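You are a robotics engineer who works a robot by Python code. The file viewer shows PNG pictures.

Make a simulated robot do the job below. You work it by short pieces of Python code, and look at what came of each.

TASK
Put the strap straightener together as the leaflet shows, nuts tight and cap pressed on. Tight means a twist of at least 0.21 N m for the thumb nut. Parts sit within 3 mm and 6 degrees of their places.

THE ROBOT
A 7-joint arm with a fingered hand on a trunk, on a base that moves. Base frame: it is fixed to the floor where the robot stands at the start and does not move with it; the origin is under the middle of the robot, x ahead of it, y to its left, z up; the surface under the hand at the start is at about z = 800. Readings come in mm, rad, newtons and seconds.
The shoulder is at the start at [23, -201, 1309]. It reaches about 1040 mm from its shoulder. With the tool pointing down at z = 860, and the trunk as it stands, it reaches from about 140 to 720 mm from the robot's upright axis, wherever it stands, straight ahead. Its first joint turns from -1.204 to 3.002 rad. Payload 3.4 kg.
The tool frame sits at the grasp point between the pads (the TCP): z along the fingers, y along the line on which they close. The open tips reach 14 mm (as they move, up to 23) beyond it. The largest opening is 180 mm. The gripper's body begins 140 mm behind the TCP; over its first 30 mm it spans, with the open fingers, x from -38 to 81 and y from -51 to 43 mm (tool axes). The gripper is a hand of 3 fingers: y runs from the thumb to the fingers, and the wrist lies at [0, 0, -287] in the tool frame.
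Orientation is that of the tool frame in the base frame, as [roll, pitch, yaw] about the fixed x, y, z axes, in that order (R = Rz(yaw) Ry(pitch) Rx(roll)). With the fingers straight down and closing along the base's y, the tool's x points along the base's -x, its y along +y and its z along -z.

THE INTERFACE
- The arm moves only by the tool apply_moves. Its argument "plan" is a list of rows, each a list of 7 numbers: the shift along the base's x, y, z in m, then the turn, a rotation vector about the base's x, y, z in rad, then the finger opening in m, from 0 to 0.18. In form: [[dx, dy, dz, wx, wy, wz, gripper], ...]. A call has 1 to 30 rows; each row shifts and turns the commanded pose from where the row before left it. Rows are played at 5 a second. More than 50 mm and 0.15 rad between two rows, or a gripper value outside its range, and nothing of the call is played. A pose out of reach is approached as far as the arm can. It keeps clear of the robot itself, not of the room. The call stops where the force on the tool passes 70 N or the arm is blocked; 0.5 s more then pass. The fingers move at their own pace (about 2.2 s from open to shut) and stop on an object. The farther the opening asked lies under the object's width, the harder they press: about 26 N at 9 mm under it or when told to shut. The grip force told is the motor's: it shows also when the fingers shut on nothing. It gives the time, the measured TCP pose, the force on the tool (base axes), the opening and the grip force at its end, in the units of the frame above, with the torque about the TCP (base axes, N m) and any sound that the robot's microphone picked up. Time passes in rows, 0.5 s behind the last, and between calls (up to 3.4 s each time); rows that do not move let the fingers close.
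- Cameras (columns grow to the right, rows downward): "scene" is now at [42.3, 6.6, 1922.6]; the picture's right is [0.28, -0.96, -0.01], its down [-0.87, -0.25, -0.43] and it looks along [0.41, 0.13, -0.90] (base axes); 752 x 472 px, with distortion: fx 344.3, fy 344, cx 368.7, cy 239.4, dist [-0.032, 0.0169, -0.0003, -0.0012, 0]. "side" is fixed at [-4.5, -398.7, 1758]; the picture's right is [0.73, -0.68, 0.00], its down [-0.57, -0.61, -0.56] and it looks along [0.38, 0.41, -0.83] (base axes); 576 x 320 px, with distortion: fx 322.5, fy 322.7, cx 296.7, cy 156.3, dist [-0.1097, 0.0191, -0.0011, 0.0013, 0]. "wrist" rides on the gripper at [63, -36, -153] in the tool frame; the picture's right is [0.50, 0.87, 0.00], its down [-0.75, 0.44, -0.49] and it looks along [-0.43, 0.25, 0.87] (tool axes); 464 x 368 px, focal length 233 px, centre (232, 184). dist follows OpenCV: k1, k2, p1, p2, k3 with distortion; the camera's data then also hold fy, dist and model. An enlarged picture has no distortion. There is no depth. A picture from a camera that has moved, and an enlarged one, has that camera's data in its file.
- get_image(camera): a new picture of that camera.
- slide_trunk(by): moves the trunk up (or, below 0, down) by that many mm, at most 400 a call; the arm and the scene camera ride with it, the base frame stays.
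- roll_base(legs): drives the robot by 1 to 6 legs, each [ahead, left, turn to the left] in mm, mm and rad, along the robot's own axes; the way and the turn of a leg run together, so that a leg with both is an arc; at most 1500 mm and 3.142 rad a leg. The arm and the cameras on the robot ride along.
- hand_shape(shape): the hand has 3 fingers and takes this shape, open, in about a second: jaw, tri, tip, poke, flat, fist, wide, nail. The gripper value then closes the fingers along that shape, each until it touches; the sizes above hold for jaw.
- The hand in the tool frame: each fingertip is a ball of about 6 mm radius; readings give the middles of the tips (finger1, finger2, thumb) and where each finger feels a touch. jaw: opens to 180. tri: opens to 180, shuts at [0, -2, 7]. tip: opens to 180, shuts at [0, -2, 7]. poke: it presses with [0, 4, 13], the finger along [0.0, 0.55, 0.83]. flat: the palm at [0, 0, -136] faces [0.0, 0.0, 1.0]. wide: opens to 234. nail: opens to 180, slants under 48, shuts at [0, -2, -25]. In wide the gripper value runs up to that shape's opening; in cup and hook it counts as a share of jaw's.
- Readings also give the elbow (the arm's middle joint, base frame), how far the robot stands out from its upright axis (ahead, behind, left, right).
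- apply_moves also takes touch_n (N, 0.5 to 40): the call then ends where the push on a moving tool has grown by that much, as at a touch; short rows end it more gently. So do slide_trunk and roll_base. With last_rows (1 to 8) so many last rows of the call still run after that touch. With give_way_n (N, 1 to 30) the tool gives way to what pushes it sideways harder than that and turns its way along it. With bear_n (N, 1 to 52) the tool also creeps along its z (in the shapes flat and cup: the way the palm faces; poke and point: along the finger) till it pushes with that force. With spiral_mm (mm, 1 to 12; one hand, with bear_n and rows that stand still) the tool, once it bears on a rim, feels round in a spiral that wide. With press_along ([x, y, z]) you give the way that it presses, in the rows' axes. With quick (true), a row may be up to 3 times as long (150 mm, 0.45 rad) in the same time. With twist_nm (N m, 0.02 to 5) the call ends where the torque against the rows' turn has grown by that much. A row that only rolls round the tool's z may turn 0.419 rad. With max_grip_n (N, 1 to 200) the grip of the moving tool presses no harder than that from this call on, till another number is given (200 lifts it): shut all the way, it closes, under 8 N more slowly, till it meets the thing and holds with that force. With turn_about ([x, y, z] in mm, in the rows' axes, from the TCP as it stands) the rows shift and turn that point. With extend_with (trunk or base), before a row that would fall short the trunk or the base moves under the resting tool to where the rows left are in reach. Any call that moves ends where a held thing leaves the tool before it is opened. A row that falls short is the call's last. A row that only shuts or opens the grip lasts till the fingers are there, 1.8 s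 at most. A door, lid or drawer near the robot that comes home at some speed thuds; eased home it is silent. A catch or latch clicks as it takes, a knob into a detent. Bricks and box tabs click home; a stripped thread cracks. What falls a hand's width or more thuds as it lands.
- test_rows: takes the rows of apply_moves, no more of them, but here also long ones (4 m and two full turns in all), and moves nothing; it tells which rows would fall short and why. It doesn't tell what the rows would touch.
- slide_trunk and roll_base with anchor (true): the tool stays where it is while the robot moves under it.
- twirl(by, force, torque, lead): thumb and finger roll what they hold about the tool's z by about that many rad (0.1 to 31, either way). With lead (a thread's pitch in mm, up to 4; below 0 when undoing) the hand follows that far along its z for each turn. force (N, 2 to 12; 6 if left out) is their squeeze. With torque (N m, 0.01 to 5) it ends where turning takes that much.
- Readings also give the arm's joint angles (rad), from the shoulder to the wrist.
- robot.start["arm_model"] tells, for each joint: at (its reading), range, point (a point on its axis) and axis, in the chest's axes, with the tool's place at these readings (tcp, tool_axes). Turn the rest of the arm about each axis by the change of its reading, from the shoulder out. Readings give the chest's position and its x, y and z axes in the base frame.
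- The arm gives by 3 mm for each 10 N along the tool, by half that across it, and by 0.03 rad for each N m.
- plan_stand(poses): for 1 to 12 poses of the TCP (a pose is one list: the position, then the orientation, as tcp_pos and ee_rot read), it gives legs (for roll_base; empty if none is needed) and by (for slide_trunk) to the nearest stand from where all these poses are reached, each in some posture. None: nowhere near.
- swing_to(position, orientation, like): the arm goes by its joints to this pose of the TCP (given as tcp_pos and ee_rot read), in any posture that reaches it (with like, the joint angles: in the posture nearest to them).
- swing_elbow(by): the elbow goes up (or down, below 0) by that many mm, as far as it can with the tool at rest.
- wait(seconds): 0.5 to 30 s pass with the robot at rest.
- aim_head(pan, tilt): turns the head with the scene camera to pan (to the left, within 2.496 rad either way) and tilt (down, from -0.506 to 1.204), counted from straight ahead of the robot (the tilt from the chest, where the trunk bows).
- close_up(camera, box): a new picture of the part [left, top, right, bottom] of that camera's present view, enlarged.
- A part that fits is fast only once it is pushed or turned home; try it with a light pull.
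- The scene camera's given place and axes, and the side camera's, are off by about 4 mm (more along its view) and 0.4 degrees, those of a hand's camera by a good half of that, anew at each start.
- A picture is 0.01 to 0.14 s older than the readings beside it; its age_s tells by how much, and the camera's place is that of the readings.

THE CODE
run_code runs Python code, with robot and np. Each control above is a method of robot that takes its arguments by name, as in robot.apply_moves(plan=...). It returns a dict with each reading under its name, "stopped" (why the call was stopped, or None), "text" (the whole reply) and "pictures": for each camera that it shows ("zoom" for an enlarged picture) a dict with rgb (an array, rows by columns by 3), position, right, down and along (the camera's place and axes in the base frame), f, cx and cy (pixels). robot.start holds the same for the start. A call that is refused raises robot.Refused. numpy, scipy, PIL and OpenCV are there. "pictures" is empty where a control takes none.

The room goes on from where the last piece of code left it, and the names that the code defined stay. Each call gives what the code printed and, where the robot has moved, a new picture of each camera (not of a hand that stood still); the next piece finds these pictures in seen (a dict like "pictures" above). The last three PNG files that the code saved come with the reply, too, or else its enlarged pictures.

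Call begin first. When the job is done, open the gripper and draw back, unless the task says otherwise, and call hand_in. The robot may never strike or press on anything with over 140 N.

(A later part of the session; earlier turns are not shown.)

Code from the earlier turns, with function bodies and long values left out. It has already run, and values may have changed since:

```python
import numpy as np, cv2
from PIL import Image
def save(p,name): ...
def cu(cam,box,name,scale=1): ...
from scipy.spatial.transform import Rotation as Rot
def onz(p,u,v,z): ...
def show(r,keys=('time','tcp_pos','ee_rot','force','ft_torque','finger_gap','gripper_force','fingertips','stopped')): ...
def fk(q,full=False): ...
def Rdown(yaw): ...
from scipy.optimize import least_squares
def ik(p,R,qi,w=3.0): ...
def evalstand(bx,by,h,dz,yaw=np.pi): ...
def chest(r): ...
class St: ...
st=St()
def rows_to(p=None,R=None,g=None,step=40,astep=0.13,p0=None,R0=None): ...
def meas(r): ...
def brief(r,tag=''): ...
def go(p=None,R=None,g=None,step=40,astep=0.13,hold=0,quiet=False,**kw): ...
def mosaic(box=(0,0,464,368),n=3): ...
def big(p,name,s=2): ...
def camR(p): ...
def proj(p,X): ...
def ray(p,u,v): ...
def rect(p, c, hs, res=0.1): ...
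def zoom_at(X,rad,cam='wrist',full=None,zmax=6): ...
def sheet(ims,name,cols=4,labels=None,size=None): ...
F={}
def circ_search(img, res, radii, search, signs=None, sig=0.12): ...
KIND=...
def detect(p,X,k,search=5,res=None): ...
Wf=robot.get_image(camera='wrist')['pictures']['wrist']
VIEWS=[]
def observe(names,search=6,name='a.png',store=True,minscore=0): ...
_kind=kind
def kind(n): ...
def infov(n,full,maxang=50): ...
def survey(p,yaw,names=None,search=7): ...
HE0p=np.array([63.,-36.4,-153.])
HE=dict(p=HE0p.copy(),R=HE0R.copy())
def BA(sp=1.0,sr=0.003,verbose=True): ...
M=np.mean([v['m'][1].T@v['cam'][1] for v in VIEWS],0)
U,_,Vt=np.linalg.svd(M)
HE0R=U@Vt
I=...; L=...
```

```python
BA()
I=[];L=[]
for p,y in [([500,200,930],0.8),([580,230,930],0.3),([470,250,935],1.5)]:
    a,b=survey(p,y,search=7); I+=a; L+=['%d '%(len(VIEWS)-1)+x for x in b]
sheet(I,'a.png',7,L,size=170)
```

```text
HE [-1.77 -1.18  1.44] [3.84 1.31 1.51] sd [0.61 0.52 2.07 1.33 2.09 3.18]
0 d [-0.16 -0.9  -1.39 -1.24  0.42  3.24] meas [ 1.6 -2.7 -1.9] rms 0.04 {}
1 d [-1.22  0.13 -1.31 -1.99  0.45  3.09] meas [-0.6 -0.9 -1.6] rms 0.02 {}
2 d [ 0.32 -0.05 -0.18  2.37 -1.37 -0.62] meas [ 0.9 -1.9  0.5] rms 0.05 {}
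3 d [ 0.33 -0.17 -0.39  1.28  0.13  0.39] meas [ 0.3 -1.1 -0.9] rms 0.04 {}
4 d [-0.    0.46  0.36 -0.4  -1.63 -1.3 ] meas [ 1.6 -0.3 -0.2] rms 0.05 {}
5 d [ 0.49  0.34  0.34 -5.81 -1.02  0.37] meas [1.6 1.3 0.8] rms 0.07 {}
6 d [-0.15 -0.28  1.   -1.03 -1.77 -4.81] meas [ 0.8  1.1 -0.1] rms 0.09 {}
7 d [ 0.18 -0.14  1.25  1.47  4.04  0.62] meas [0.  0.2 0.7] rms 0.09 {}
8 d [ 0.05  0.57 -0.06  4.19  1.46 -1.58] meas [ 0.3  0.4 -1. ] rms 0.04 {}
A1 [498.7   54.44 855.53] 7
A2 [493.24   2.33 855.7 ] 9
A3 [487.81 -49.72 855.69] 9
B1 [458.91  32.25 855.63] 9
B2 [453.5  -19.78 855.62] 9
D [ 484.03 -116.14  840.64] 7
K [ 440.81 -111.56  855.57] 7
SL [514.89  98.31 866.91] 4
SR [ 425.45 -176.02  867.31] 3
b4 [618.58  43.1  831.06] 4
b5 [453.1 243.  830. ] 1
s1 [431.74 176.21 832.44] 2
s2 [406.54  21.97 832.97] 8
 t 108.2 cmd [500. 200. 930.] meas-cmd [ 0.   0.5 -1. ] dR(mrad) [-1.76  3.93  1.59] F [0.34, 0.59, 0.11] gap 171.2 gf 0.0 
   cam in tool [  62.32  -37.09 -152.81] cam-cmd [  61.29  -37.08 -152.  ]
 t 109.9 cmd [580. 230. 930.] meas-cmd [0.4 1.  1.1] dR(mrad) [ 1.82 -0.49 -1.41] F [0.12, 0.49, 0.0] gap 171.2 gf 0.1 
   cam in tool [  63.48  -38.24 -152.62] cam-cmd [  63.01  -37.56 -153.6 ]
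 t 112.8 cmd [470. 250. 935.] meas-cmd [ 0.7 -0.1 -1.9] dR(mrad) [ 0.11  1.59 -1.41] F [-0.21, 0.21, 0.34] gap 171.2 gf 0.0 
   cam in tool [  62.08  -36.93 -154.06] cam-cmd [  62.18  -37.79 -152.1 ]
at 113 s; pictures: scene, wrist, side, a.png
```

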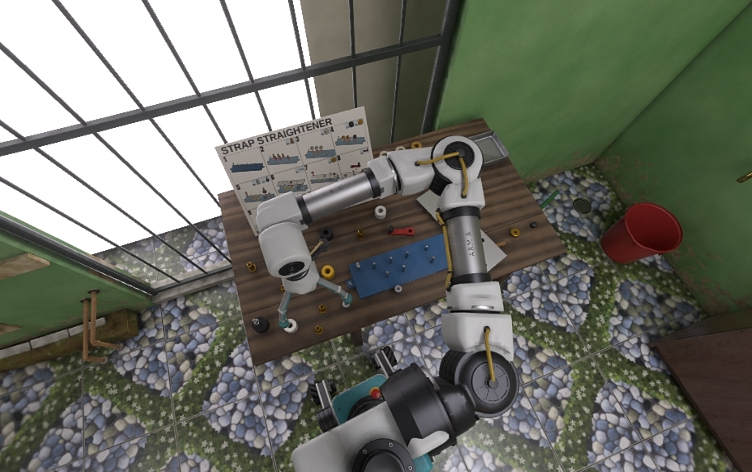

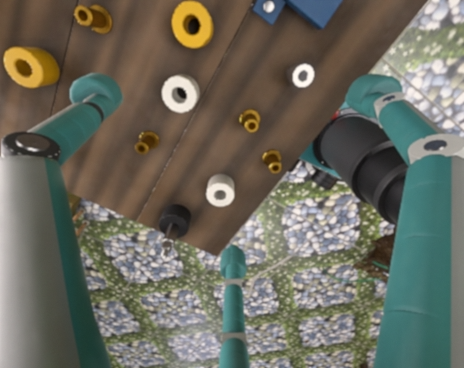

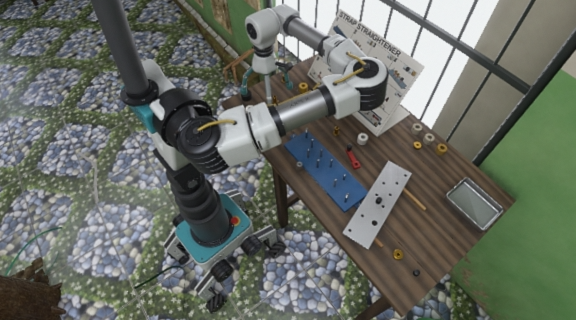

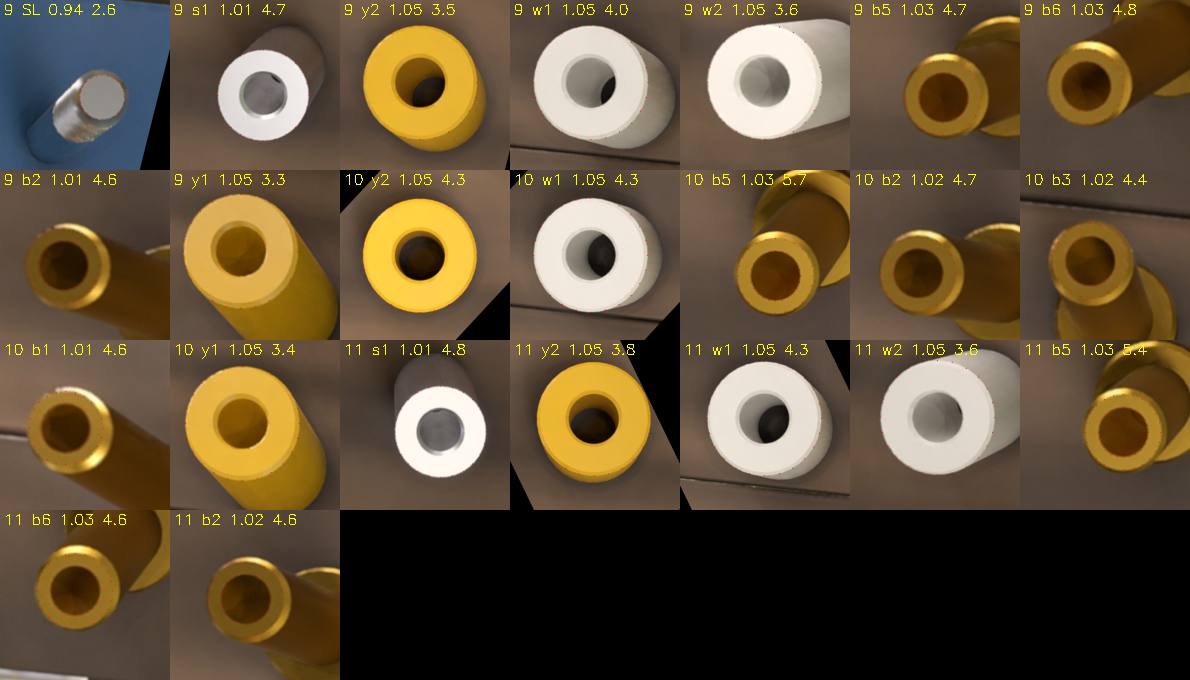

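```python
KIND['roller']=([18.0],[0])
for v in VIEWS:
    v['cp0']=v.get('cp0',v['cp'].copy()); v['cR0']=v.get('cR0',v['cR'].copy())
def setprior(v,a=0.4,b=0.8):
    v['cp0']=v.get('cp0',v['cp'].copy()); v['cR0']=v.get('cR0',v['cR'].copy())
    v['cp']=v['cp0']+a*(v['m'][0]-v['cp0'])
    v['cR']=Rot.from_rotvec(b*Rot.from_matrix(v['m'][1]@v['cR0'].T).as_rotvec()).as_matrix()@v['cR0']
for v in VIEWS: setprior(v)
BA(sp=0.7,sr=0.0015)
```

```text
HE [-2.39 -0.74  1.56] [ 2.76  2.53 -2.1 ] sd [0.31 0.29 1.77 0.85 1.1  1.52]
0 d [-0.11  0.18 -0.74  0.49  0.31  0.6 ] meas [ 0.96 -1.62 -1.14] rms 0.04 {}
1 d [-0.94 -0.23 -0.7  -0.48  0.39  0.5 ] meas [-0.36 -0.54 -0.96] rms 0.02 {}
2 d [-0.7  -0.39 -0.26  0.56 -0.48  0.53] meas [ 0.54 -1.14  0.3 ] rms 0.05 {}
3 d [ 0.19 -0.01 -0.06 -0.35  0.27  1.69] meas [ 0.18 -0.66 -0.54] rms 0.03 {}
4 d [ 0.05  0.39  0.42  0.06  0.06 -0.75] meas [ 0.96 -0.18 -0.12] rms 0.05 {}
5 d [ 0.33 -0.19  0.03 -2.05 -0.33 -1.15] meas [0.96 0.78 0.48] rms 0.07 {}
6 d [-0.27 -0.68  0.9   0.39 -0.94 -1.43] meas [ 0.48  0.66 -0.06] rms 0.10 {}
7 d [ 0.18  0.07  0.92 -0.    0.95  0.42] meas [0.   0.12 0.42] rms 0.09 {}
8 d [ 0.48  0.35 -0.07  1.55 -0.16 -0.78] meas [ 0.18  0.24 -0.6 ] rms 0.04 {}
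9 d [ 0.19  0.52 -0.39  0.05  0.16 -1.24] meas [ 0.   0.3 -0.6] rms 0.01 {}
10 d [ 0.34 -0.35  0.25 -0.03 -0.2   1.2 ] meas [0.24 0.6  0.66] rms 0.01 {}
11 d [ 0.06  0.3  -0.3   0.13 -0.12  0.88] meas [ 0.42 -0.06 -1.14] rms 0.01 {}
A1 [498.18  53.79 857.27] 7
A2 [492.98   2.11 857.3 ] 9
A3 [487.79 -49.55 857.18] 9
B1 [458.8   31.65 857.32] 9
B2 [453.63 -19.98 857.21] 9
D [ 484.29 -115.46  842.15] 7
K [ 441.4  -111.11  857.03] 7
SL [514.06  97.24 868.73] 5
SR [ 426.41 -175.15  868.48] 3
b1 [663.22 387.34 830.  ] 1
b2 [553.39 319.   832.79] 3
b3 [634.63 220.07 830.  ] 1
b4 [617.09  43.04 832.85] 4
b5 [452.25 240.25 832.5 ] 4
b6 [402.38 272.52 832.33] 2
s1 [431.25 174.23 834.63] 4
s2 [406.87  21.24 834.9 ] 8
w1 [535.14 246.16 826.9 ] 3
w2 [444.69 339.95 826.29] 2
y1 [681.65 289.76 827.96] 2
y2 [545.6  183.58 826.89] 3
at 113 s; pictures: none, as the robot has not moved
```

```python
for n in ('b1','b3'):
    for v in VIEWS:
        if n in v['obs']:
            R=v['cR']; pc=v['cp']+R@HE['p']; d=R@HE['R']@np.r_[v['obs'][n],1]; F[n]=pc+d*(832.6-pc[2])/d[2]; print(n,F[n])
go([480,150,960],Rdown(np.pi+0.8),g=0.015,hold=10)
def toolcam(p):
    q=dict(p); q['position']=HE['p']; q['right'],q['down'],q['along']=HE['R'].T; return q
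z=robot.close_up(camera='wrist',box=[70,60,270,220])['pictures']['zoom']; tc=toolcam(z)
# rectify onto the thumb's plane x=0
res=0.15; ys=np.arange(-75,10,res); zs=np.arange(-75,25,res)
X=np.stack([np.zeros((len(zs),len(ys))),*np.meshgrid(ys,zs)],-1).reshape(-1,3)
uv=(proj(tc,X)-0.5).reshape(len(zs),len(ys),2).astype(np.float32)
im=cv2.remap(z['rgb'],uv[...,0],uv[...,1],cv2.INTER_CUBIC)
for y in range(-70,10,10): cv2.line(im,(int((y+75)/res),0),(int((y+75)/res),im.shape[0]),(255,255,0) if y else (255,0,0),1)
for zz in range(-70,25,10): cv2.line(im,(0,int((zz+75)/res)),(im.shape[1],int((zz+75)/res)),(255,255,0) if zz else (255,0,0),1)
Image.fromarray(im).save('a.png'); print(st.r['fingertips'])
full=robot.get_image(camera='scene')['pictures']['scene']
big(zoom_at(st.p+[0,0,30],70,'scene'),'b.png',1.5)
big(zoom_at(st.p+[0,0,30],70,'side'),'c.png',1.5)
```

```text
b1 [661.56 385.19 832.6 ]
b3 [633.1  219.86 832.6 ]
 t 116.1 cmd [480. 150. 960.] meas-cmd [ 0.4 -0.1  0.5] dR(mrad) [5.33 2.63 3.6 ] F [-0.09, 0.01, 0.14] gap 15.5 gf 0.1 
[[12.3, 6.6, 7.8], [-11.9, 6.9, 7.1], [0.3, -13.8, 7.3]]
at 116 s; pictures: scene, wrist, side, a.png, b.png, c.png
```

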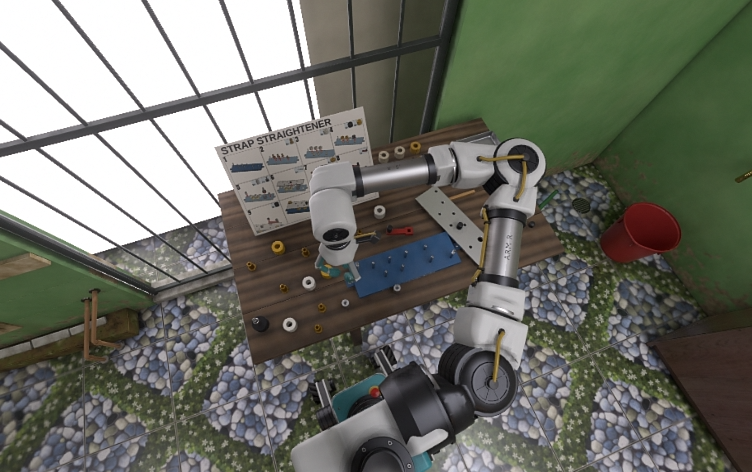

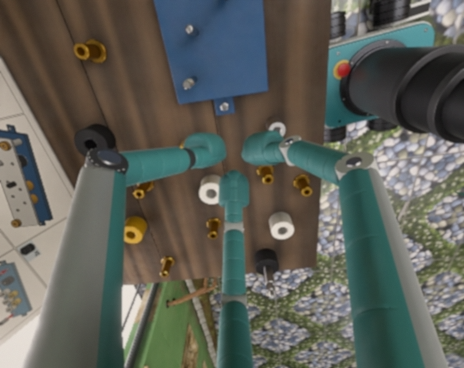

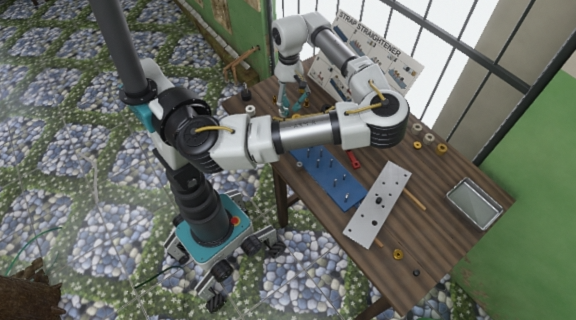

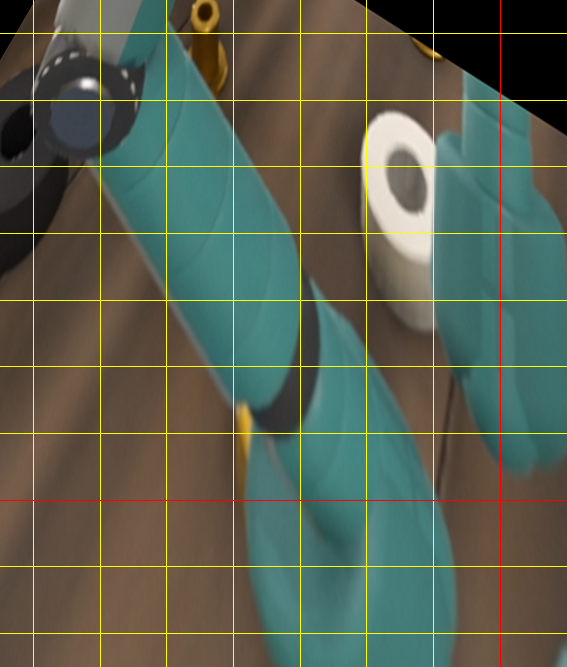

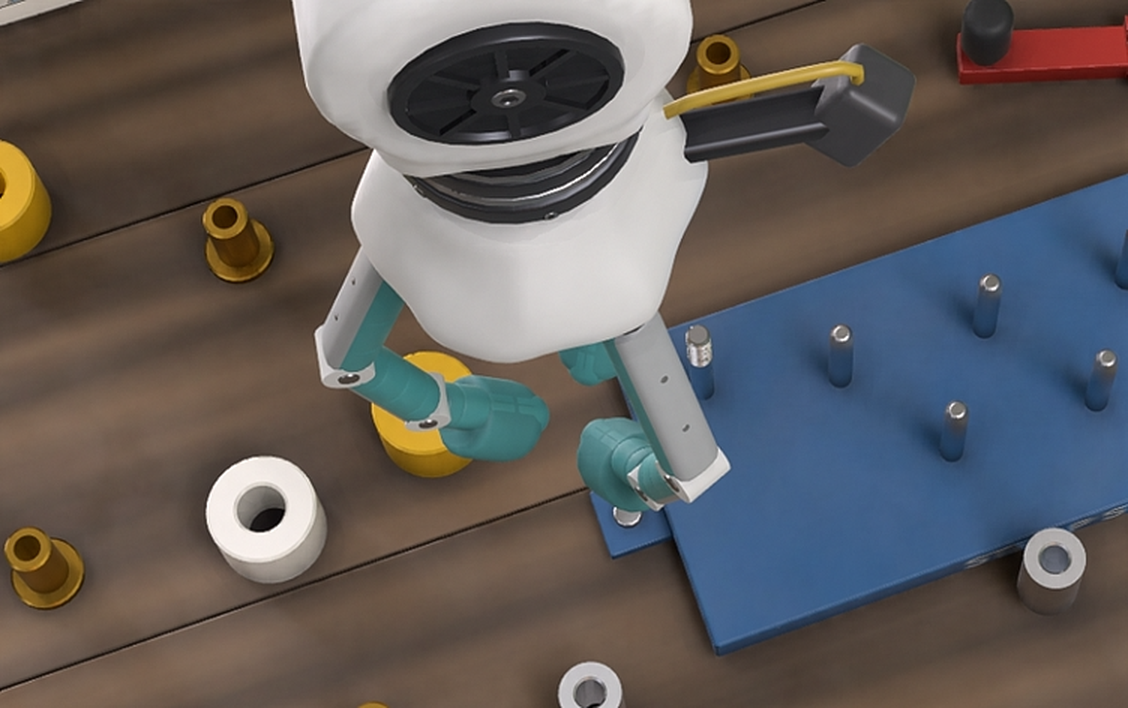

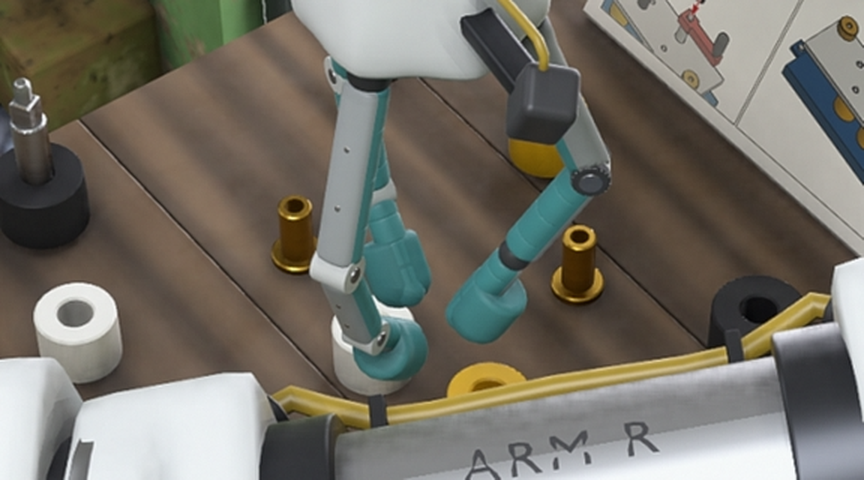

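```python
go([590,110,900],Rdown(np.pi+0.5)); go([590,110,830],hold=2)
p0=st.p.copy()
r=robot.apply_moves(plan=[[0,0,-0.001,0,0,0,st.g]]*28,touch_n=2.0); print(r['text'])
```

```text
t 117.4 cmd [590. 110. 900.] meas-cmd [ 0.8 -0.4  0. ] dR(mrad) [ 4.11 -0.04 -1.4 ] F [0.1, 0.2, 0.6] gap 15.5 gf 0.0 
 t 118.4 cmd [590. 110. 830.] meas-cmd [ 1.7 -0.6 -0.1] dR(mrad) [ 2.75 -4.19 -0.41] F [0.22, 0.19, -0.5] gap 15.5 gf 0.1 
time: 122.6
tcp_pos: [591.0, 109.9, 814.7]
ee_rot: [3.14, 0.005, -2.642]
force: [0.7, 0.3, 1.5]
ft_torque: [0.01, 0.0, -0.01]
finger_gap: 15.3
gripper_force: 0.1
shape: tip
fingertips: [[11.6, 6.7, 6.2], [-11.9, 6.9, 7.1], [0.3, -13.8, 7.3]]
touch: [[11.7, 6.0, 14.9], -, -]
joint angles: [1.696, 0.771, -1.813, 1.785, -1.593, 1.354, 2.087]
elbow: [433.3, -200.0, 1182.0]
joints allow a turn about the tool's z of: [0.873, -5.061]
trunk travel left (down, up): [-285.0, 258.0]
robot x, y, heading: [86.8, 244.8, 0.004]
stands out: [610.0, 271.0, 251.0, 530.0]
chest position: [118.0, 242.5, 1178.4]
chest axes: [[0.996, 0.0037, -0.0895], [-0.0033, 1.0, 0.004], [0.0895, -0.0037, 0.996]]
head pan, tilt: [-0.45, 1.148]
stopped in row 18: the force on the tool changed by as much as was asked; the commanded pose now lies on the row's line, as far along as the tool got
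at 123 s; pictures: scene, wrist, side
```

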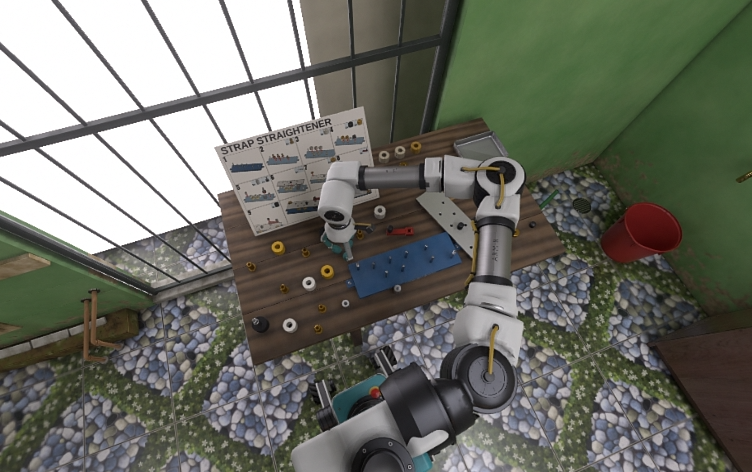

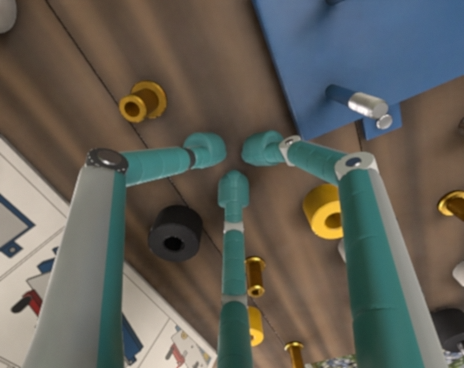

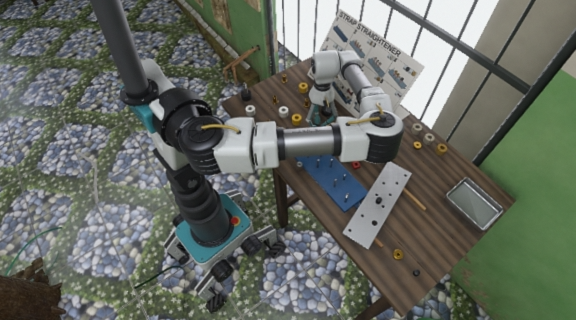

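```python
st.p=np.array([590,110,814.0])
def go(p=None,R=None,g=None,step=40,astep=0.13,hold=0,quiet=False,**kw):
    p0=st.p.copy(); R0=st.R.copy()
    rows,p,R,g=rows_to(p,R,g,step,astep)
    rows=rows+[[0,0,0,0,0,0,g]]*hold
    for i in range(0,len(rows),30):
        r=robot.apply_moves(plan=rows[i:i+30],**kw)
        if r['stopped']: break
    st.r=r; st.g=g
    if r['stopped']:
        pm,Rm=meas(r); d=p-p0; L=np.linalg.norm(d)
        if 'on the row' in r['text'] and L>1e-6:
            s=np.clip((pm-p0)@d/L**2,0,1); st.p=p0+s*d
            st.R=Rot.from_rotvec(s*Rot.from_matrix(R@R0.T).as_rotvec()).as_matrix()@R0
        else:
            st.p=pm; st.R=R if np.linalg.norm(Rot.from_matrix(Rm@R.T).as_rotvec())<0.02 else Rm
            print('!!',r['text'].split('\n')[-1])
    else: st.p=p; st.R=R
    if not quiet or r['stopped']: brief(r)
    if 'sound' in r['text'] or 'heard' in r['text']: print([l for l in r['text'].split('\n') if 'sound' in l or 'heard' in l])
    return r
def est_tool():
    pm,Rm=meas(st.r)
    return st.p+0.4*(pm-st.p), Rot.from_rotvec(0.8*Rot.from_matrix(Rm@st.R.T).as_rotvec()).as_matrix()@st.R
def withpose(z,T):
    p,R=T; q=dict(z); q['position']=p+R@HE['p']; q['right'],q['down'],q['along']=(R@HE['R']).T; return q
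def wfull(T):
    return withpose(dict(f=233.1,cx=232.,cy=184.),T)
def wzoom(X,rad,T):
    z=zoom_at(X,rad,full=wfull(T))
    return None if z is None else withpose(z,T)
def find(X,k,T=None,search=5):
    T=T or est_tool(); radii=(KIND[k] if isinstance(k,str) else k)[0]
    z=wzoom(X,max(radii)+search,T)
    P,sc,s,im=detect(z,X,k,search)
    return P,sc,s,im,z
def yawR(deg): return Rdown(np.pi+np.radians(deg))
def cur_yaw(): return np.degrees((Rot.from_matrix(st.R@Rdown(np.pi).T).as_rotvec()[2]+1.2)%(2*np.pi)-1.2)
def travel(xy,deg,z,g=None,zs=925):
    if st.p[2]<zs-1: go([st.p[0],st.p[1],zs],step=25,quiet=True)
    y0=cur_yaw()
    if abs(deg-y0)>150: go((st.p+np.array([xy[0],xy[1],st.p[2]]))/2,yawR((deg+y0)/2),quiet=True)
    go([xy[0],xy[1],st.p[2]],yawR(deg),g,step=35,astep=0.12,quiet=True)
    return go([xy[0],xy[1],z],step=25,hold=3)
go([590,110,830],step=8)
travel(F['b4'],24,860,g=0.034,zs=890)
P,sc,s,im,z=find(F['b4'],'bush'); T=est_tool(); print(P-F['b4'],sc,s,T[1].T@(P-T[0]))
sheet([im,z['rgb']],'a.png')
```

```text
t 123.5 cmd [590. 110. 830.] meas-cmd [ 2.3 -0.1  0.2] dR(mrad) [ 3.79 -3.63 -0.4 ] F [-0.1, -1.1, -0.4] gap 15.6 gf 0.1 
 t 127.1 cmd [617.09  43.04 860.  ] meas-cmd [0.81 0.96 0.6 ] dR(mrad) [-2.27  1.18  1.72] F [0.17, 0.17, 0.1] gap 34.7 gf 0.1 
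[-0.75 -0.99  0.  ] 1.003 4.101180654742953 [ 1.5  -0.78 27.39]
at 127 s; pictures: scene, wrist, side, a.png
```

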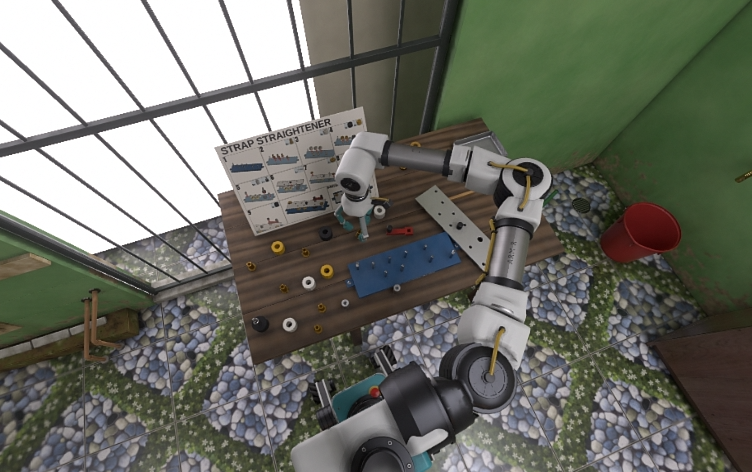

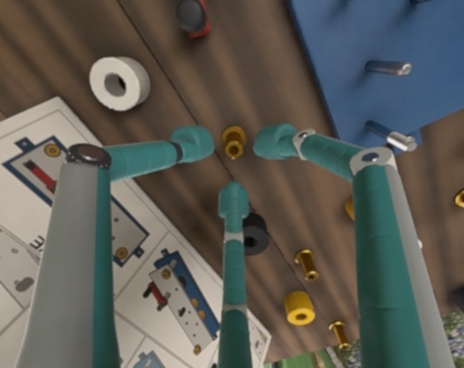

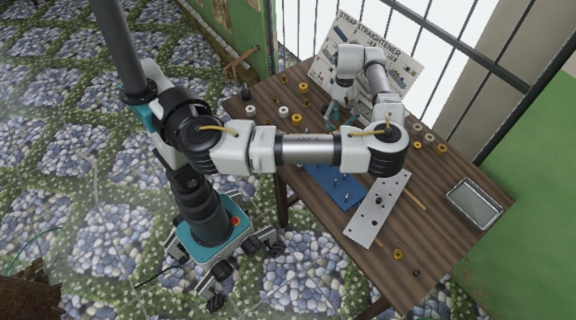

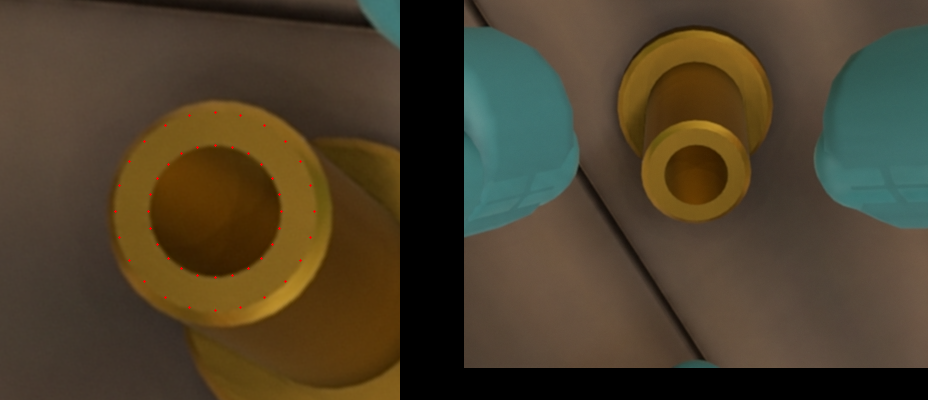

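```python
def center_on(X,k,search=4,off=(0,0)):
    T=est_tool(); P,sc,s,im,z=find(X,k,T,search)
    e=T[1].T@(P-T[0])     # part in tool frame
    d=T[1]@np.array([e[0]-off[0],e[1]-off[1],0]); d[2]=0
    print('  part in tool',e,'scale %.3f score %.1f'%(sc,s))
    return d,e,im,z
d,e,im,z=center_on(F['b4'],'bush')
go(st.p+d); go([st.p[0],st.p[1],832],step=6,touch_n=4,hold=2)
d,e,im,z=center_on(F['b4'],'bush')
go(st.p+d,hold=2)
d,e0,im0,z0=center_on(F['b4'],'bush')
r=go(g=0.0,hold=4,max_grip_n=8); print(r['text'])
d,e1,im1,z1=center_on(F['b4'],'bush')
sheet([im0,z0['rgb'],im1,z1['rgb']],'a.png',2)
```

```text
part in tool [ 1.49 -0.79 27.39] scale 1.003 score 4.0
 t 128.0 cmd [616.05  41.71 860.  ] meas-cmd [ 1.65  1.69 -0.2 ] dR(mrad) [-2.27  1.18  1.72] F [-0.1, 0.0, -0.1] gap 34.7 gf 0.1 
 t 129.7 cmd [616.05  41.71 832.  ] meas-cmd [ 1.05 -0.61  0.1 ] dR(mrad) [-2.27  1.18  1.72] F [-0.36, 0.6, -0.28] gap 34.7 gf 0.1 
  part in tool [-0.64  0.58 -0.82] scale 1.003 score 4.2
 t 130.4 cmd [616.39  42.5  832.  ] meas-cmd [ 1.21 -1.1  -0.2 ] dR(mrad) [-2.27  1.18  1.72] F [0.14, 0.32, -0.1] gap 34.7 gf 0.0 
  part in tool [-0.07  0.53 -0.93] scale 1.006 score 4.2
 t 132.7 cmd [616.39  42.5  832.  ] meas-cmd [1.71 0.7  0.1 ] dR(mrad) [-2.27  1.18  1.72] F [0.04, -0.14, 0.11] gap 12.0 gf 8.3 
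time: 132.7
tcp_pos: [618.1, 43.2, 832.1]
ee_rot: [-3.14, -0.002, -2.721]
force: [0.0, -0.1, 0.8]
mean force: [0.04, -0.14, 0.11]
ft_torque: [-0.03, -0.02, 0.0]
finger_gap: 12.0
gripper_force: 8.3
shape: tip
fingertips: [[9.3, 4.8, 7.5], [-11.5, 6.7, 6.5], [-0.7, -9.7, 5.5]]
touch: [[5.5, 4.1, 7.2], [-8.7, 3.5, 7.2], [0.1, -6.4, 6.5]]
joint angles: [1.698, 0.888, -1.778, 1.712, -1.574, 1.398, 1.977]
elbow: [403.1, -230.9, 1185.1]
joints allow a turn about the tool's z of: [1.047, -4.887]
trunk travel left (down, up): [-285.0, 258.0]
robot x, y, heading: [86.9, 244.8, 0.004]
stands out: [630.0, 271.0, 251.0, 563.0]
chest position: [117.2, 240.8, 1181.2]
chest axes: [[0.9962, 0.0037, -0.0868], [-0.0033, 1.0, 0.0046], [0.0868, -0.0043, 0.9962]]
head pan, tilt: [-0.45, 1.148]
  part in tool [-1.56  0.34 -0.82] scale 1.006 score 4.5
at 133 s; pictures: scene, wrist, side, a.png
```

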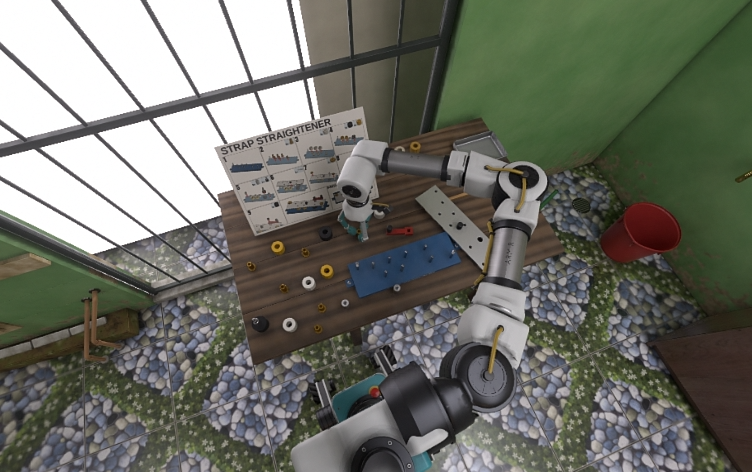

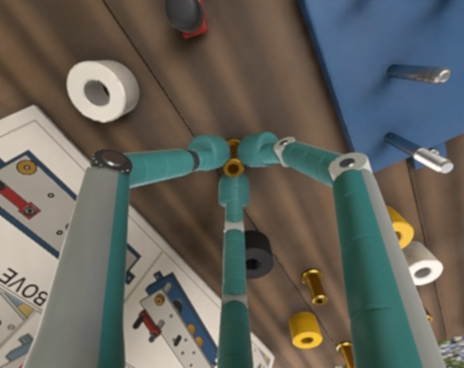

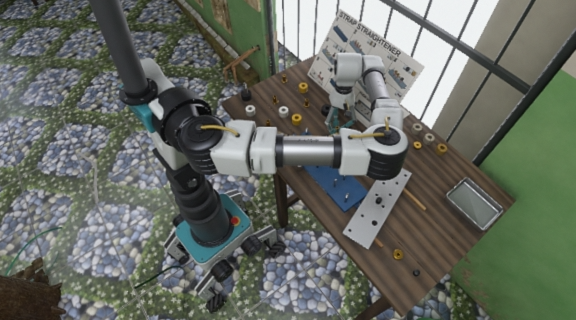

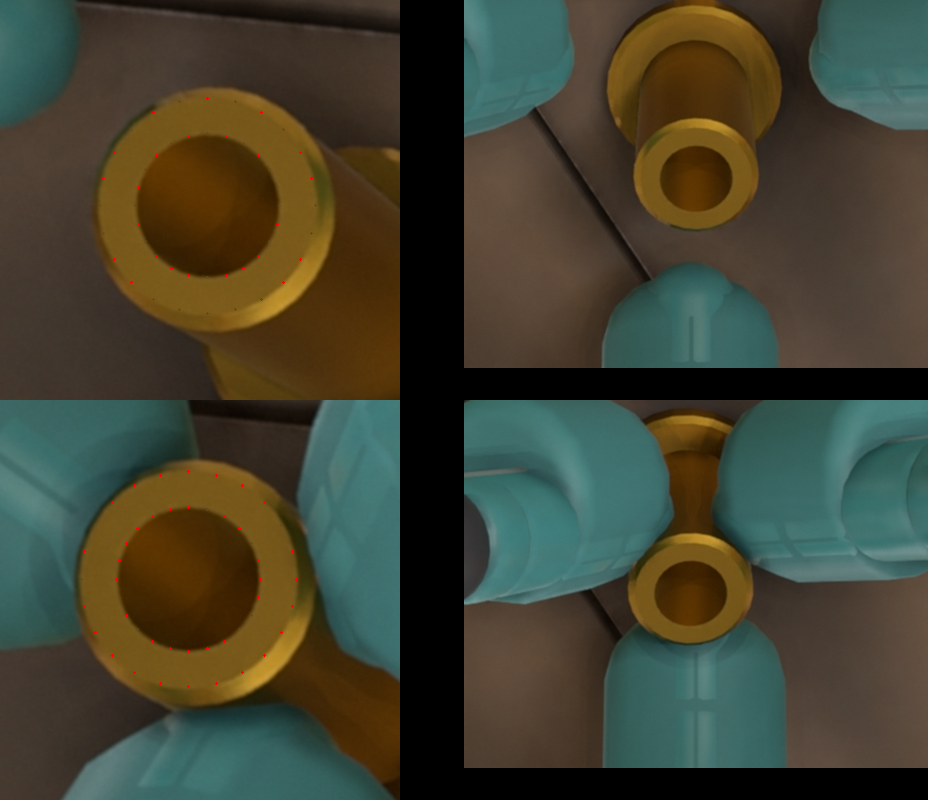

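```python
go(st.p+[0,0,16],step=8,quiet=True); go([st.p[0],st.p[1],900],step=20,hold=3); print(st.r['fingertips'],st.r.get('touch'))
# frame with z up, tied to the tool: x=-tool x, y=tool y, z=-tool z
TI=(np.zeros(3),Rdown(np.pi))
P,sc,s,im,z2=find(np.array([1.5,0.3,0.8]),'bush',TI,3); print(P,sc,s)
z2=wzoom(np.array([0,0,-14.]),20,TI)
def drawc(im,p,c,r,col=(255,0,0),n=48,ax=(0,0,1)):
    ax=np.array(ax,float); ax/=np.linalg.norm(ax); a=np.cross(ax,[0,1,0]); a/=np.linalg.norm(a); b=np.cross(ax,a)
    th=np.linspace(0,2*np.pi,n,endpoint=False); uv=proj(p,np.array(c)+r*(np.cos(th)[:,None]*a+np.sin(th)[:,None]*b))
    s=im.shape[1]/p['rgb'].shape[1]
    for u,v in uv: cv2.circle(im,(int(u*s),int(v*s)),1,col,-1)
def up(p,s=2): return cv2.resize(p['rgb'],None,fx=s,fy=s,interpolation=cv2.INTER_CUBIC)
a=up(z2); drawc(a,z2,P,4.35); drawc(a,z2,P-[0,0,29.6],7.5); drawc(a,z2,P-[0,0,29.6],12,(0,255,0))
Image.fromarray(a).save('a.png')
z0t=withpose(z0,TI); P0=np.array([-e0[0],e0[1],-e0[2]])
a=up(z0t); drawc(a,z0t,P0,4.35); drawc(a,z0t,P0-[0,0,29.6],7.5); drawc(a,z0t,P0-[0,0,29.6],12,(0,255,0))
Image.fromarray(a).save('b.png')
big(zoom_at(st.p+[0,0,-10],30,'scene'),'c.png',1.2)
```

```text
t 134.8 cmd [616.39  42.5  900.  ] meas-cmd [-0.99  0.9  -0.4 ] dR(mrad) [-2.27  1.18  1.72] F [-0.15, -0.05, -0.3] gap 11.9 gf 7.8 
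[[9.3, 4.8, 7.5], [-11.5, 6.7, 6.5], [-0.7, -9.7, 5.5]] [[5.0, 3.9, 7.1], [-8.3, 3.7, 7.0], [0.2, -6.3, 6.1]]
[1.55 0.42 0.8 ] 1.006 4.502771256874995
at 135 s; pictures: scene, wrist, side, a.png, b.png, c.png
```

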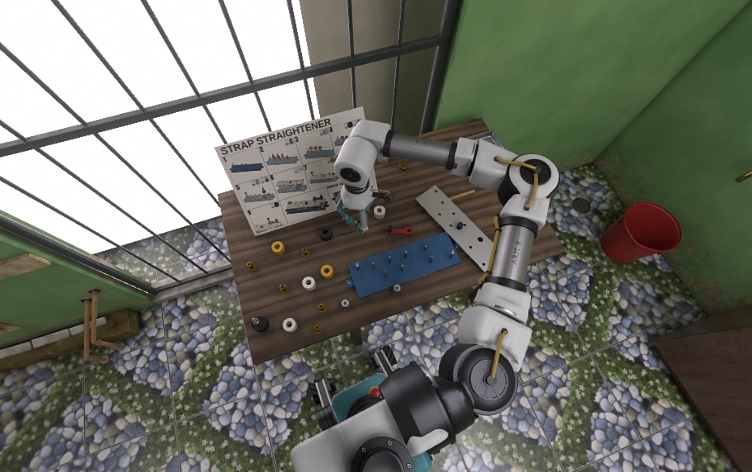

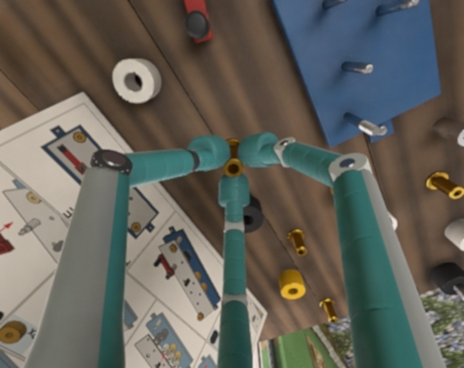

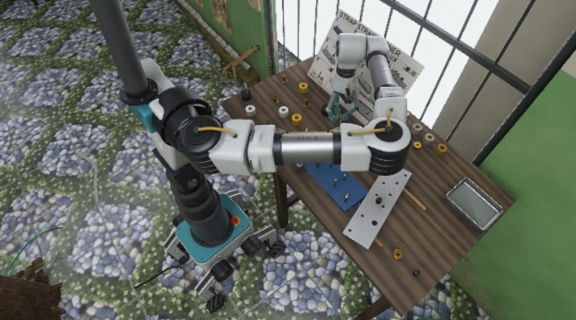

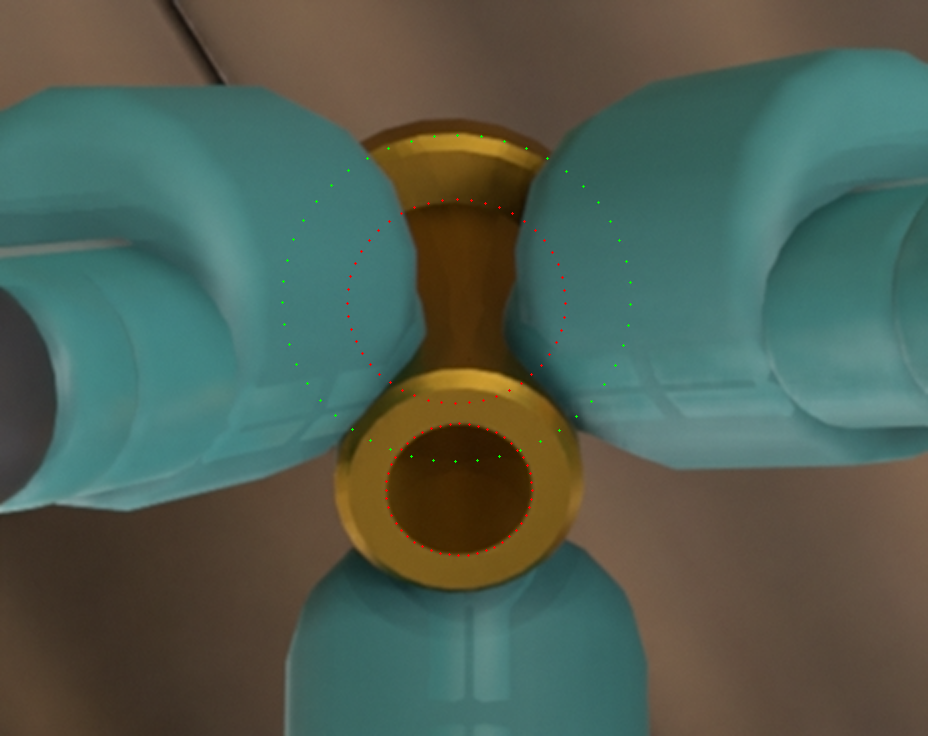

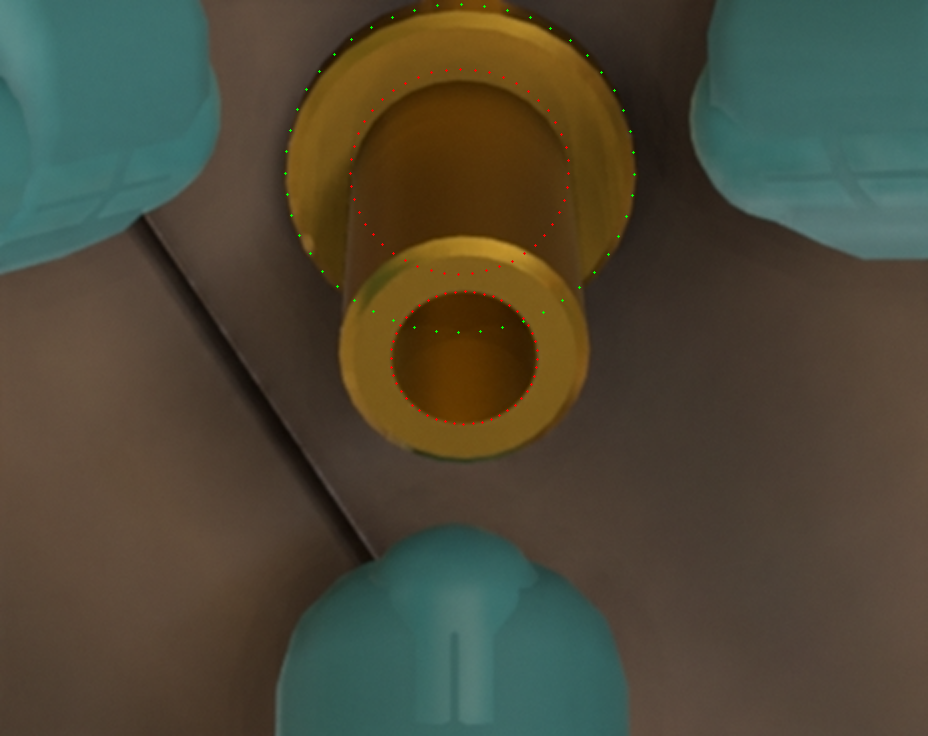

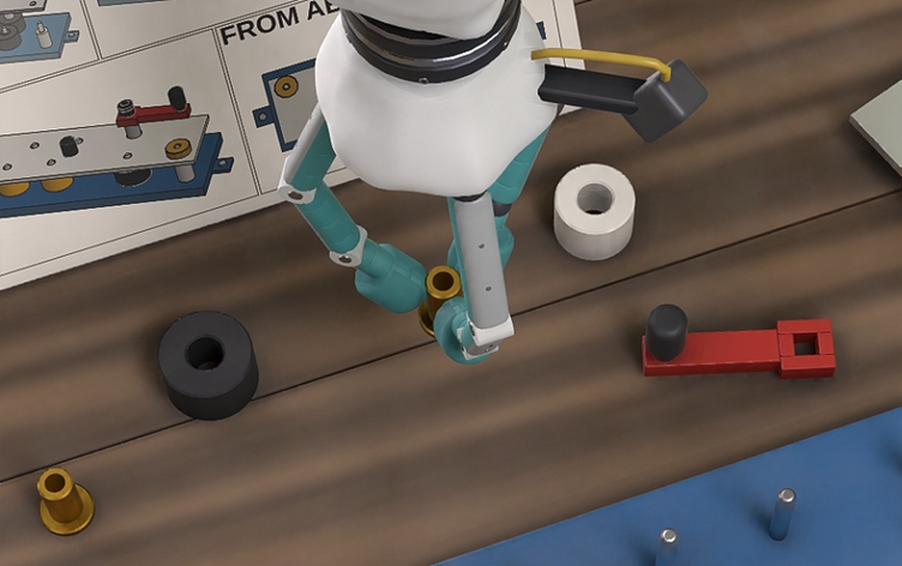

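```python
PINS=['A1','A2','A3','B1','B2','K','D','SL','SR']
OBS={n:[(4,F[n][2])] for n in PINS}   # name -> list of (radius, ztop)
OBS['s2']=[(10,835)]; OBS['s1']=[(10,835)]
for n in ['b1','b2','b3','b5','b6']: OBS[n]=[(7.5,832.6),(12,804)]
for n in ['w1','w2','w3','y1','y2']: OBS[n]=[(18,828)]
OBS['k']=[(21,828)]
F['drv']=np.array([483,414,828.]); OBS['drv']=[(21,828),(9,895)]
def finger_spheres(gap):
    rb=gap/2+6.3
    return [(rb,0,6.3),(rb+9,5,11.5),(rb+14,11,11.5)]+[(rb+0.52*s,0.85*s,8) for s in range(28,90,8)]
def clearance(xy,ztcp,deg,gap,skip=()):
    best=(1e9,None)
    for a in (30,150,270):
        u=np.array([np.cos(np.radians(a+deg)),np.sin(np.radians(a+deg))])
        for rr,dz,rad in finger_spheres(gap):
            c=np.array(xy[:2])+rr*u; z=ztcp-7.2+dz
            for n,L in OBS.items():
                if n in skip: continue
                for R_,zt in L:
                    h=np.linalg.norm(c-F[n][:2])-R_; v=z-zt
                    d=(np.hypot(max(h,0),max(v,0)) if (h>0 or v>0) else max(h,v))-rad
                    if d<best[0]: best=(d,n)
    return best
def best_yaw(xy,ztcp,gap,skip=(),rng=range(0,120,4)):
    L=[(clearance(xy,ztcp,d,gap,skip),d) for d in rng]
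    return L
for n in ['A1','A2','A3','B1','B2','K']:
    L=best_yaw(F[n],844,26,skip=(n,)); b=max(L,key=lambda x:x[0][0]); print(n,b,[round(x[0][0]) for x in L])
def fmask(T,X,gap):
    # is the line of sight from the camera to X free of the fingers and the held part?
    p,R=T; c=HE['p']; Xt=R.T@(X-p); d=Xt-c; L=np.linalg.norm(d); d/=L
    sph=[(np.array([0,0,zz]),gap/2+5) for zz in (0,15,30)]
    for a in (30,150,270):
        u=np.array([np.cos(np.radians(a)),np.sin(np.radians(a)),0])
        rb=gap/2+6.3
        for rr,dz,rad in finger_spheres(gap): sph.append((rr*u+[0,0,7.2-dz],rad+3))
        k=np.array([rb+44,72.]); b=np.array([40,150.])
        for s in np.linspace(0,1,8):
            m=k+(b-k)*s; sph.append((m[0]*u+[0,0,7.2-m[1]],12))
    for s,rad in sph:
        t=(s-c)@d
        if 0<t<L and np.linalg.norm(s-c-t*d)<rad+1: return False
    return True
def locate(names=None,search=3.5,gap=None,name=None,maxn=6):
    T=est_tool(); full=wfull(T); obs={}; ims=[];lab=[]
    gap=st.r['finger_gap'] if gap is None else gap
    cand=[]
    for n in (names or PINS):
        d=F[n]-full['position']; ang=np.degrees(np.arccos(-d[2]/np.linalg.norm(d)))
        u,v=proj(full,F[n])[0]
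        if ang<52 and 8<u<456 and 8<v<360 and fmask(T,F[n],gap): cand.append((np.linalg.norm(F[n][:2]-T[0][:2])+(100 if n in('SL','SR') else 0),n))
    for _,n in sorted(cand)[:maxn]:
        k=KOF.get(n) or kind(n)
        P,sc,s,im,z=find(F[n],k,T,search); ims.append(im); lab.append('%s %.1f'%(n,s))
        Y=(P-z['position'])@camR(z); obs[n]=Y[:2]/Y[2]
    if not obs: print('  no features'); return T,ims,lab
    ns=list(obs); X=np.array([F[n] for n in ns]); O=np.array([obs[n] for n in ns])
    def pose(x): return T[0]+x[:3],Rot.from_rotvec(x[3:]/1000).as_matrix()@T[1]
    def rs(x):
        p,R=pose(x); Y=(X-(p+R@HE['p']))@(R@HE['R']); return (Y[:,:2]/Y[:,2:]-O)*Y[:,2:]
    s=least_squares(lambda x:np.r_[x[:3]/1.0,x[3:]/2.0,(2*np.sign(rs(x))*np.sqrt(np.log1p((rs(x)/0.25)**2))).ravel()],np.r_[-np.median([(onz(full,233.1*o[0]+232,233.1*o[1]+184,x_[2])-x_) for o,x_ in zip(O,X)],0),0,0,0])
    e=np.linalg.norm(rs(s.x),axis=1)
    print('  locate: shift',s.x,'res',dict(zip(ns,e.round(2).tolist())),'tool-cmd',pose(s.x)[0]-st.p)
    if name: sheet(ims,name,6,lab,size=190)
    return pose(s.x),ims,lab
KOF={}
```

```text
A1 ((np.float64(9.102051229414595), 'A2'), 92) [4, 4, 6, 7, 5, 3, 1, 0, -2, -3, -4, -3, -2, -3, -3, -4, -3, -2, -1, 1, 3, 5, 7, 9, 7, 6, 5, 4, 3, 3]
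A2 ((np.float64(10.579383588145003), 'B1'), 24) [-2, 0, 2, 4, 6, 8, 11, 9, 6, 4, 2, 0, -1, -3, -3, -4, -3, -2, -1, 1, 3, 5, 3, 1, -1, -2, -3, -4, -3, -3]
A3 ((np.float64(11.025213387778546), 'A2'), 28) [-2, 0, 2, 4, 6, 8, 11, 11, 9, 7, 6, 5, 4, 3, 3, 4, 4, 6, 7, 9, 7, 5, 3, 1, -1, -2, -3, -4, -3, -3]
B1 ((np.float64(10.579383588145014), 'A2'), 84) [-4, -3, -2, -1, 1, 3, 5, 3, 1, -1, -2, -3, -4, -3, -3, -2, 0, 2, 4, 6, 8, 11, 9, 6, 4, 2, 0, -1, -3, -3]
B2 ((np.float64(10.604357368992446), 'A3'), 84) [-4, -3, -2, -1, 1, 3, 5, 3, 1, -1, -2, -3, -4, -3, -3, -2, 0, 2, 4, 6, 8, 11, 9, 6, 4, 2, 0, -1, -3, -3]
K ((np.float64(22.335843764811877), 'D'), 24) [11, 13, 14, 16, 18, 20, 22, 21, 19, 17, 15, 13, 11, 9, 6, 4, 2, 0, -1, -2, -3, -3, -3, -2, -1, 0, 2, 4, 6, 8]
at 135 s; pictures: none, as the robot has not moved
```

```python
def align(X,held,names=None,tol=0.35,it=3,name=None):
    # held: point in TI frame (z up) that is to stand over X
    ht=np.array([-held[0],held[1],-held[2]])
    for i in range(it):
        T,ims,lab=locate(names,name=name)
        e=X-(T[0]+T[1]@ht); print('  error',e)
        if np.linalg.norm(e[:2])<tol or i==it-1: break
        go(st.p+[e[0],e[1],0],hold=1,quiet=True)
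    return T,e
held=np.array([0.9,0.1,-31.])
travel(F['A3'][:2]-(yawR(24)@np.array([-held[0],held[1],0]))[:2],24,897,zs=915)
T,e=align(F['A3'],held,name='a.png')
big(zoom_at(st.p+[0,0,-25],35,'scene'),'c.png',1.2)
```

```text
t 139.0 cmd [487.01 -50.01 897.  ] meas-cmd [ 0.09 -0.29  0.3 ] dR(mrad) [-2.27  1.18  1.72] F [-0.02, -0.1, -0.72] gap 11.2 gf 7.8 
  locate: shift [ 0.39 -0.74  0.24 -1.07  0.45 -0.07] res {'A2': 0.05, 'D': 0.04, 'K': 0.01, 'B1': 0.07, 'A1': 0.02, 'SL': 0.05} tool-cmd [ 0.43 -0.86  0.36]
  error [-0.38  0.95 -9.18]
  locate: shift [ 0.63 -0.15  0.38 -0.88  0.38 -0.02] res {'A2': 0.05, 'D': 0.04, 'K': 0.02, 'B1': 0.07, 'A1': 0.02, 'SL': 0.05} tool-cmd [ 0.78 -0.2   0.9 ]
  error [-0.36 -0.66 -9.71]
  locate: shift [ 1.11 -0.01  0.74 -0.66  0.28  0.36] res {'A2': 0.06, 'D': 0.04, 'K': 0.02, 'B1': 0.08, 'A1': 0.03, 'SL': 0.04} tool-cmd [ 1.16 -0.16  0.62]
  error [-0.38 -0.05 -9.43]
at 140 s; pictures: scene, wrist, side, a.png, c.png
```

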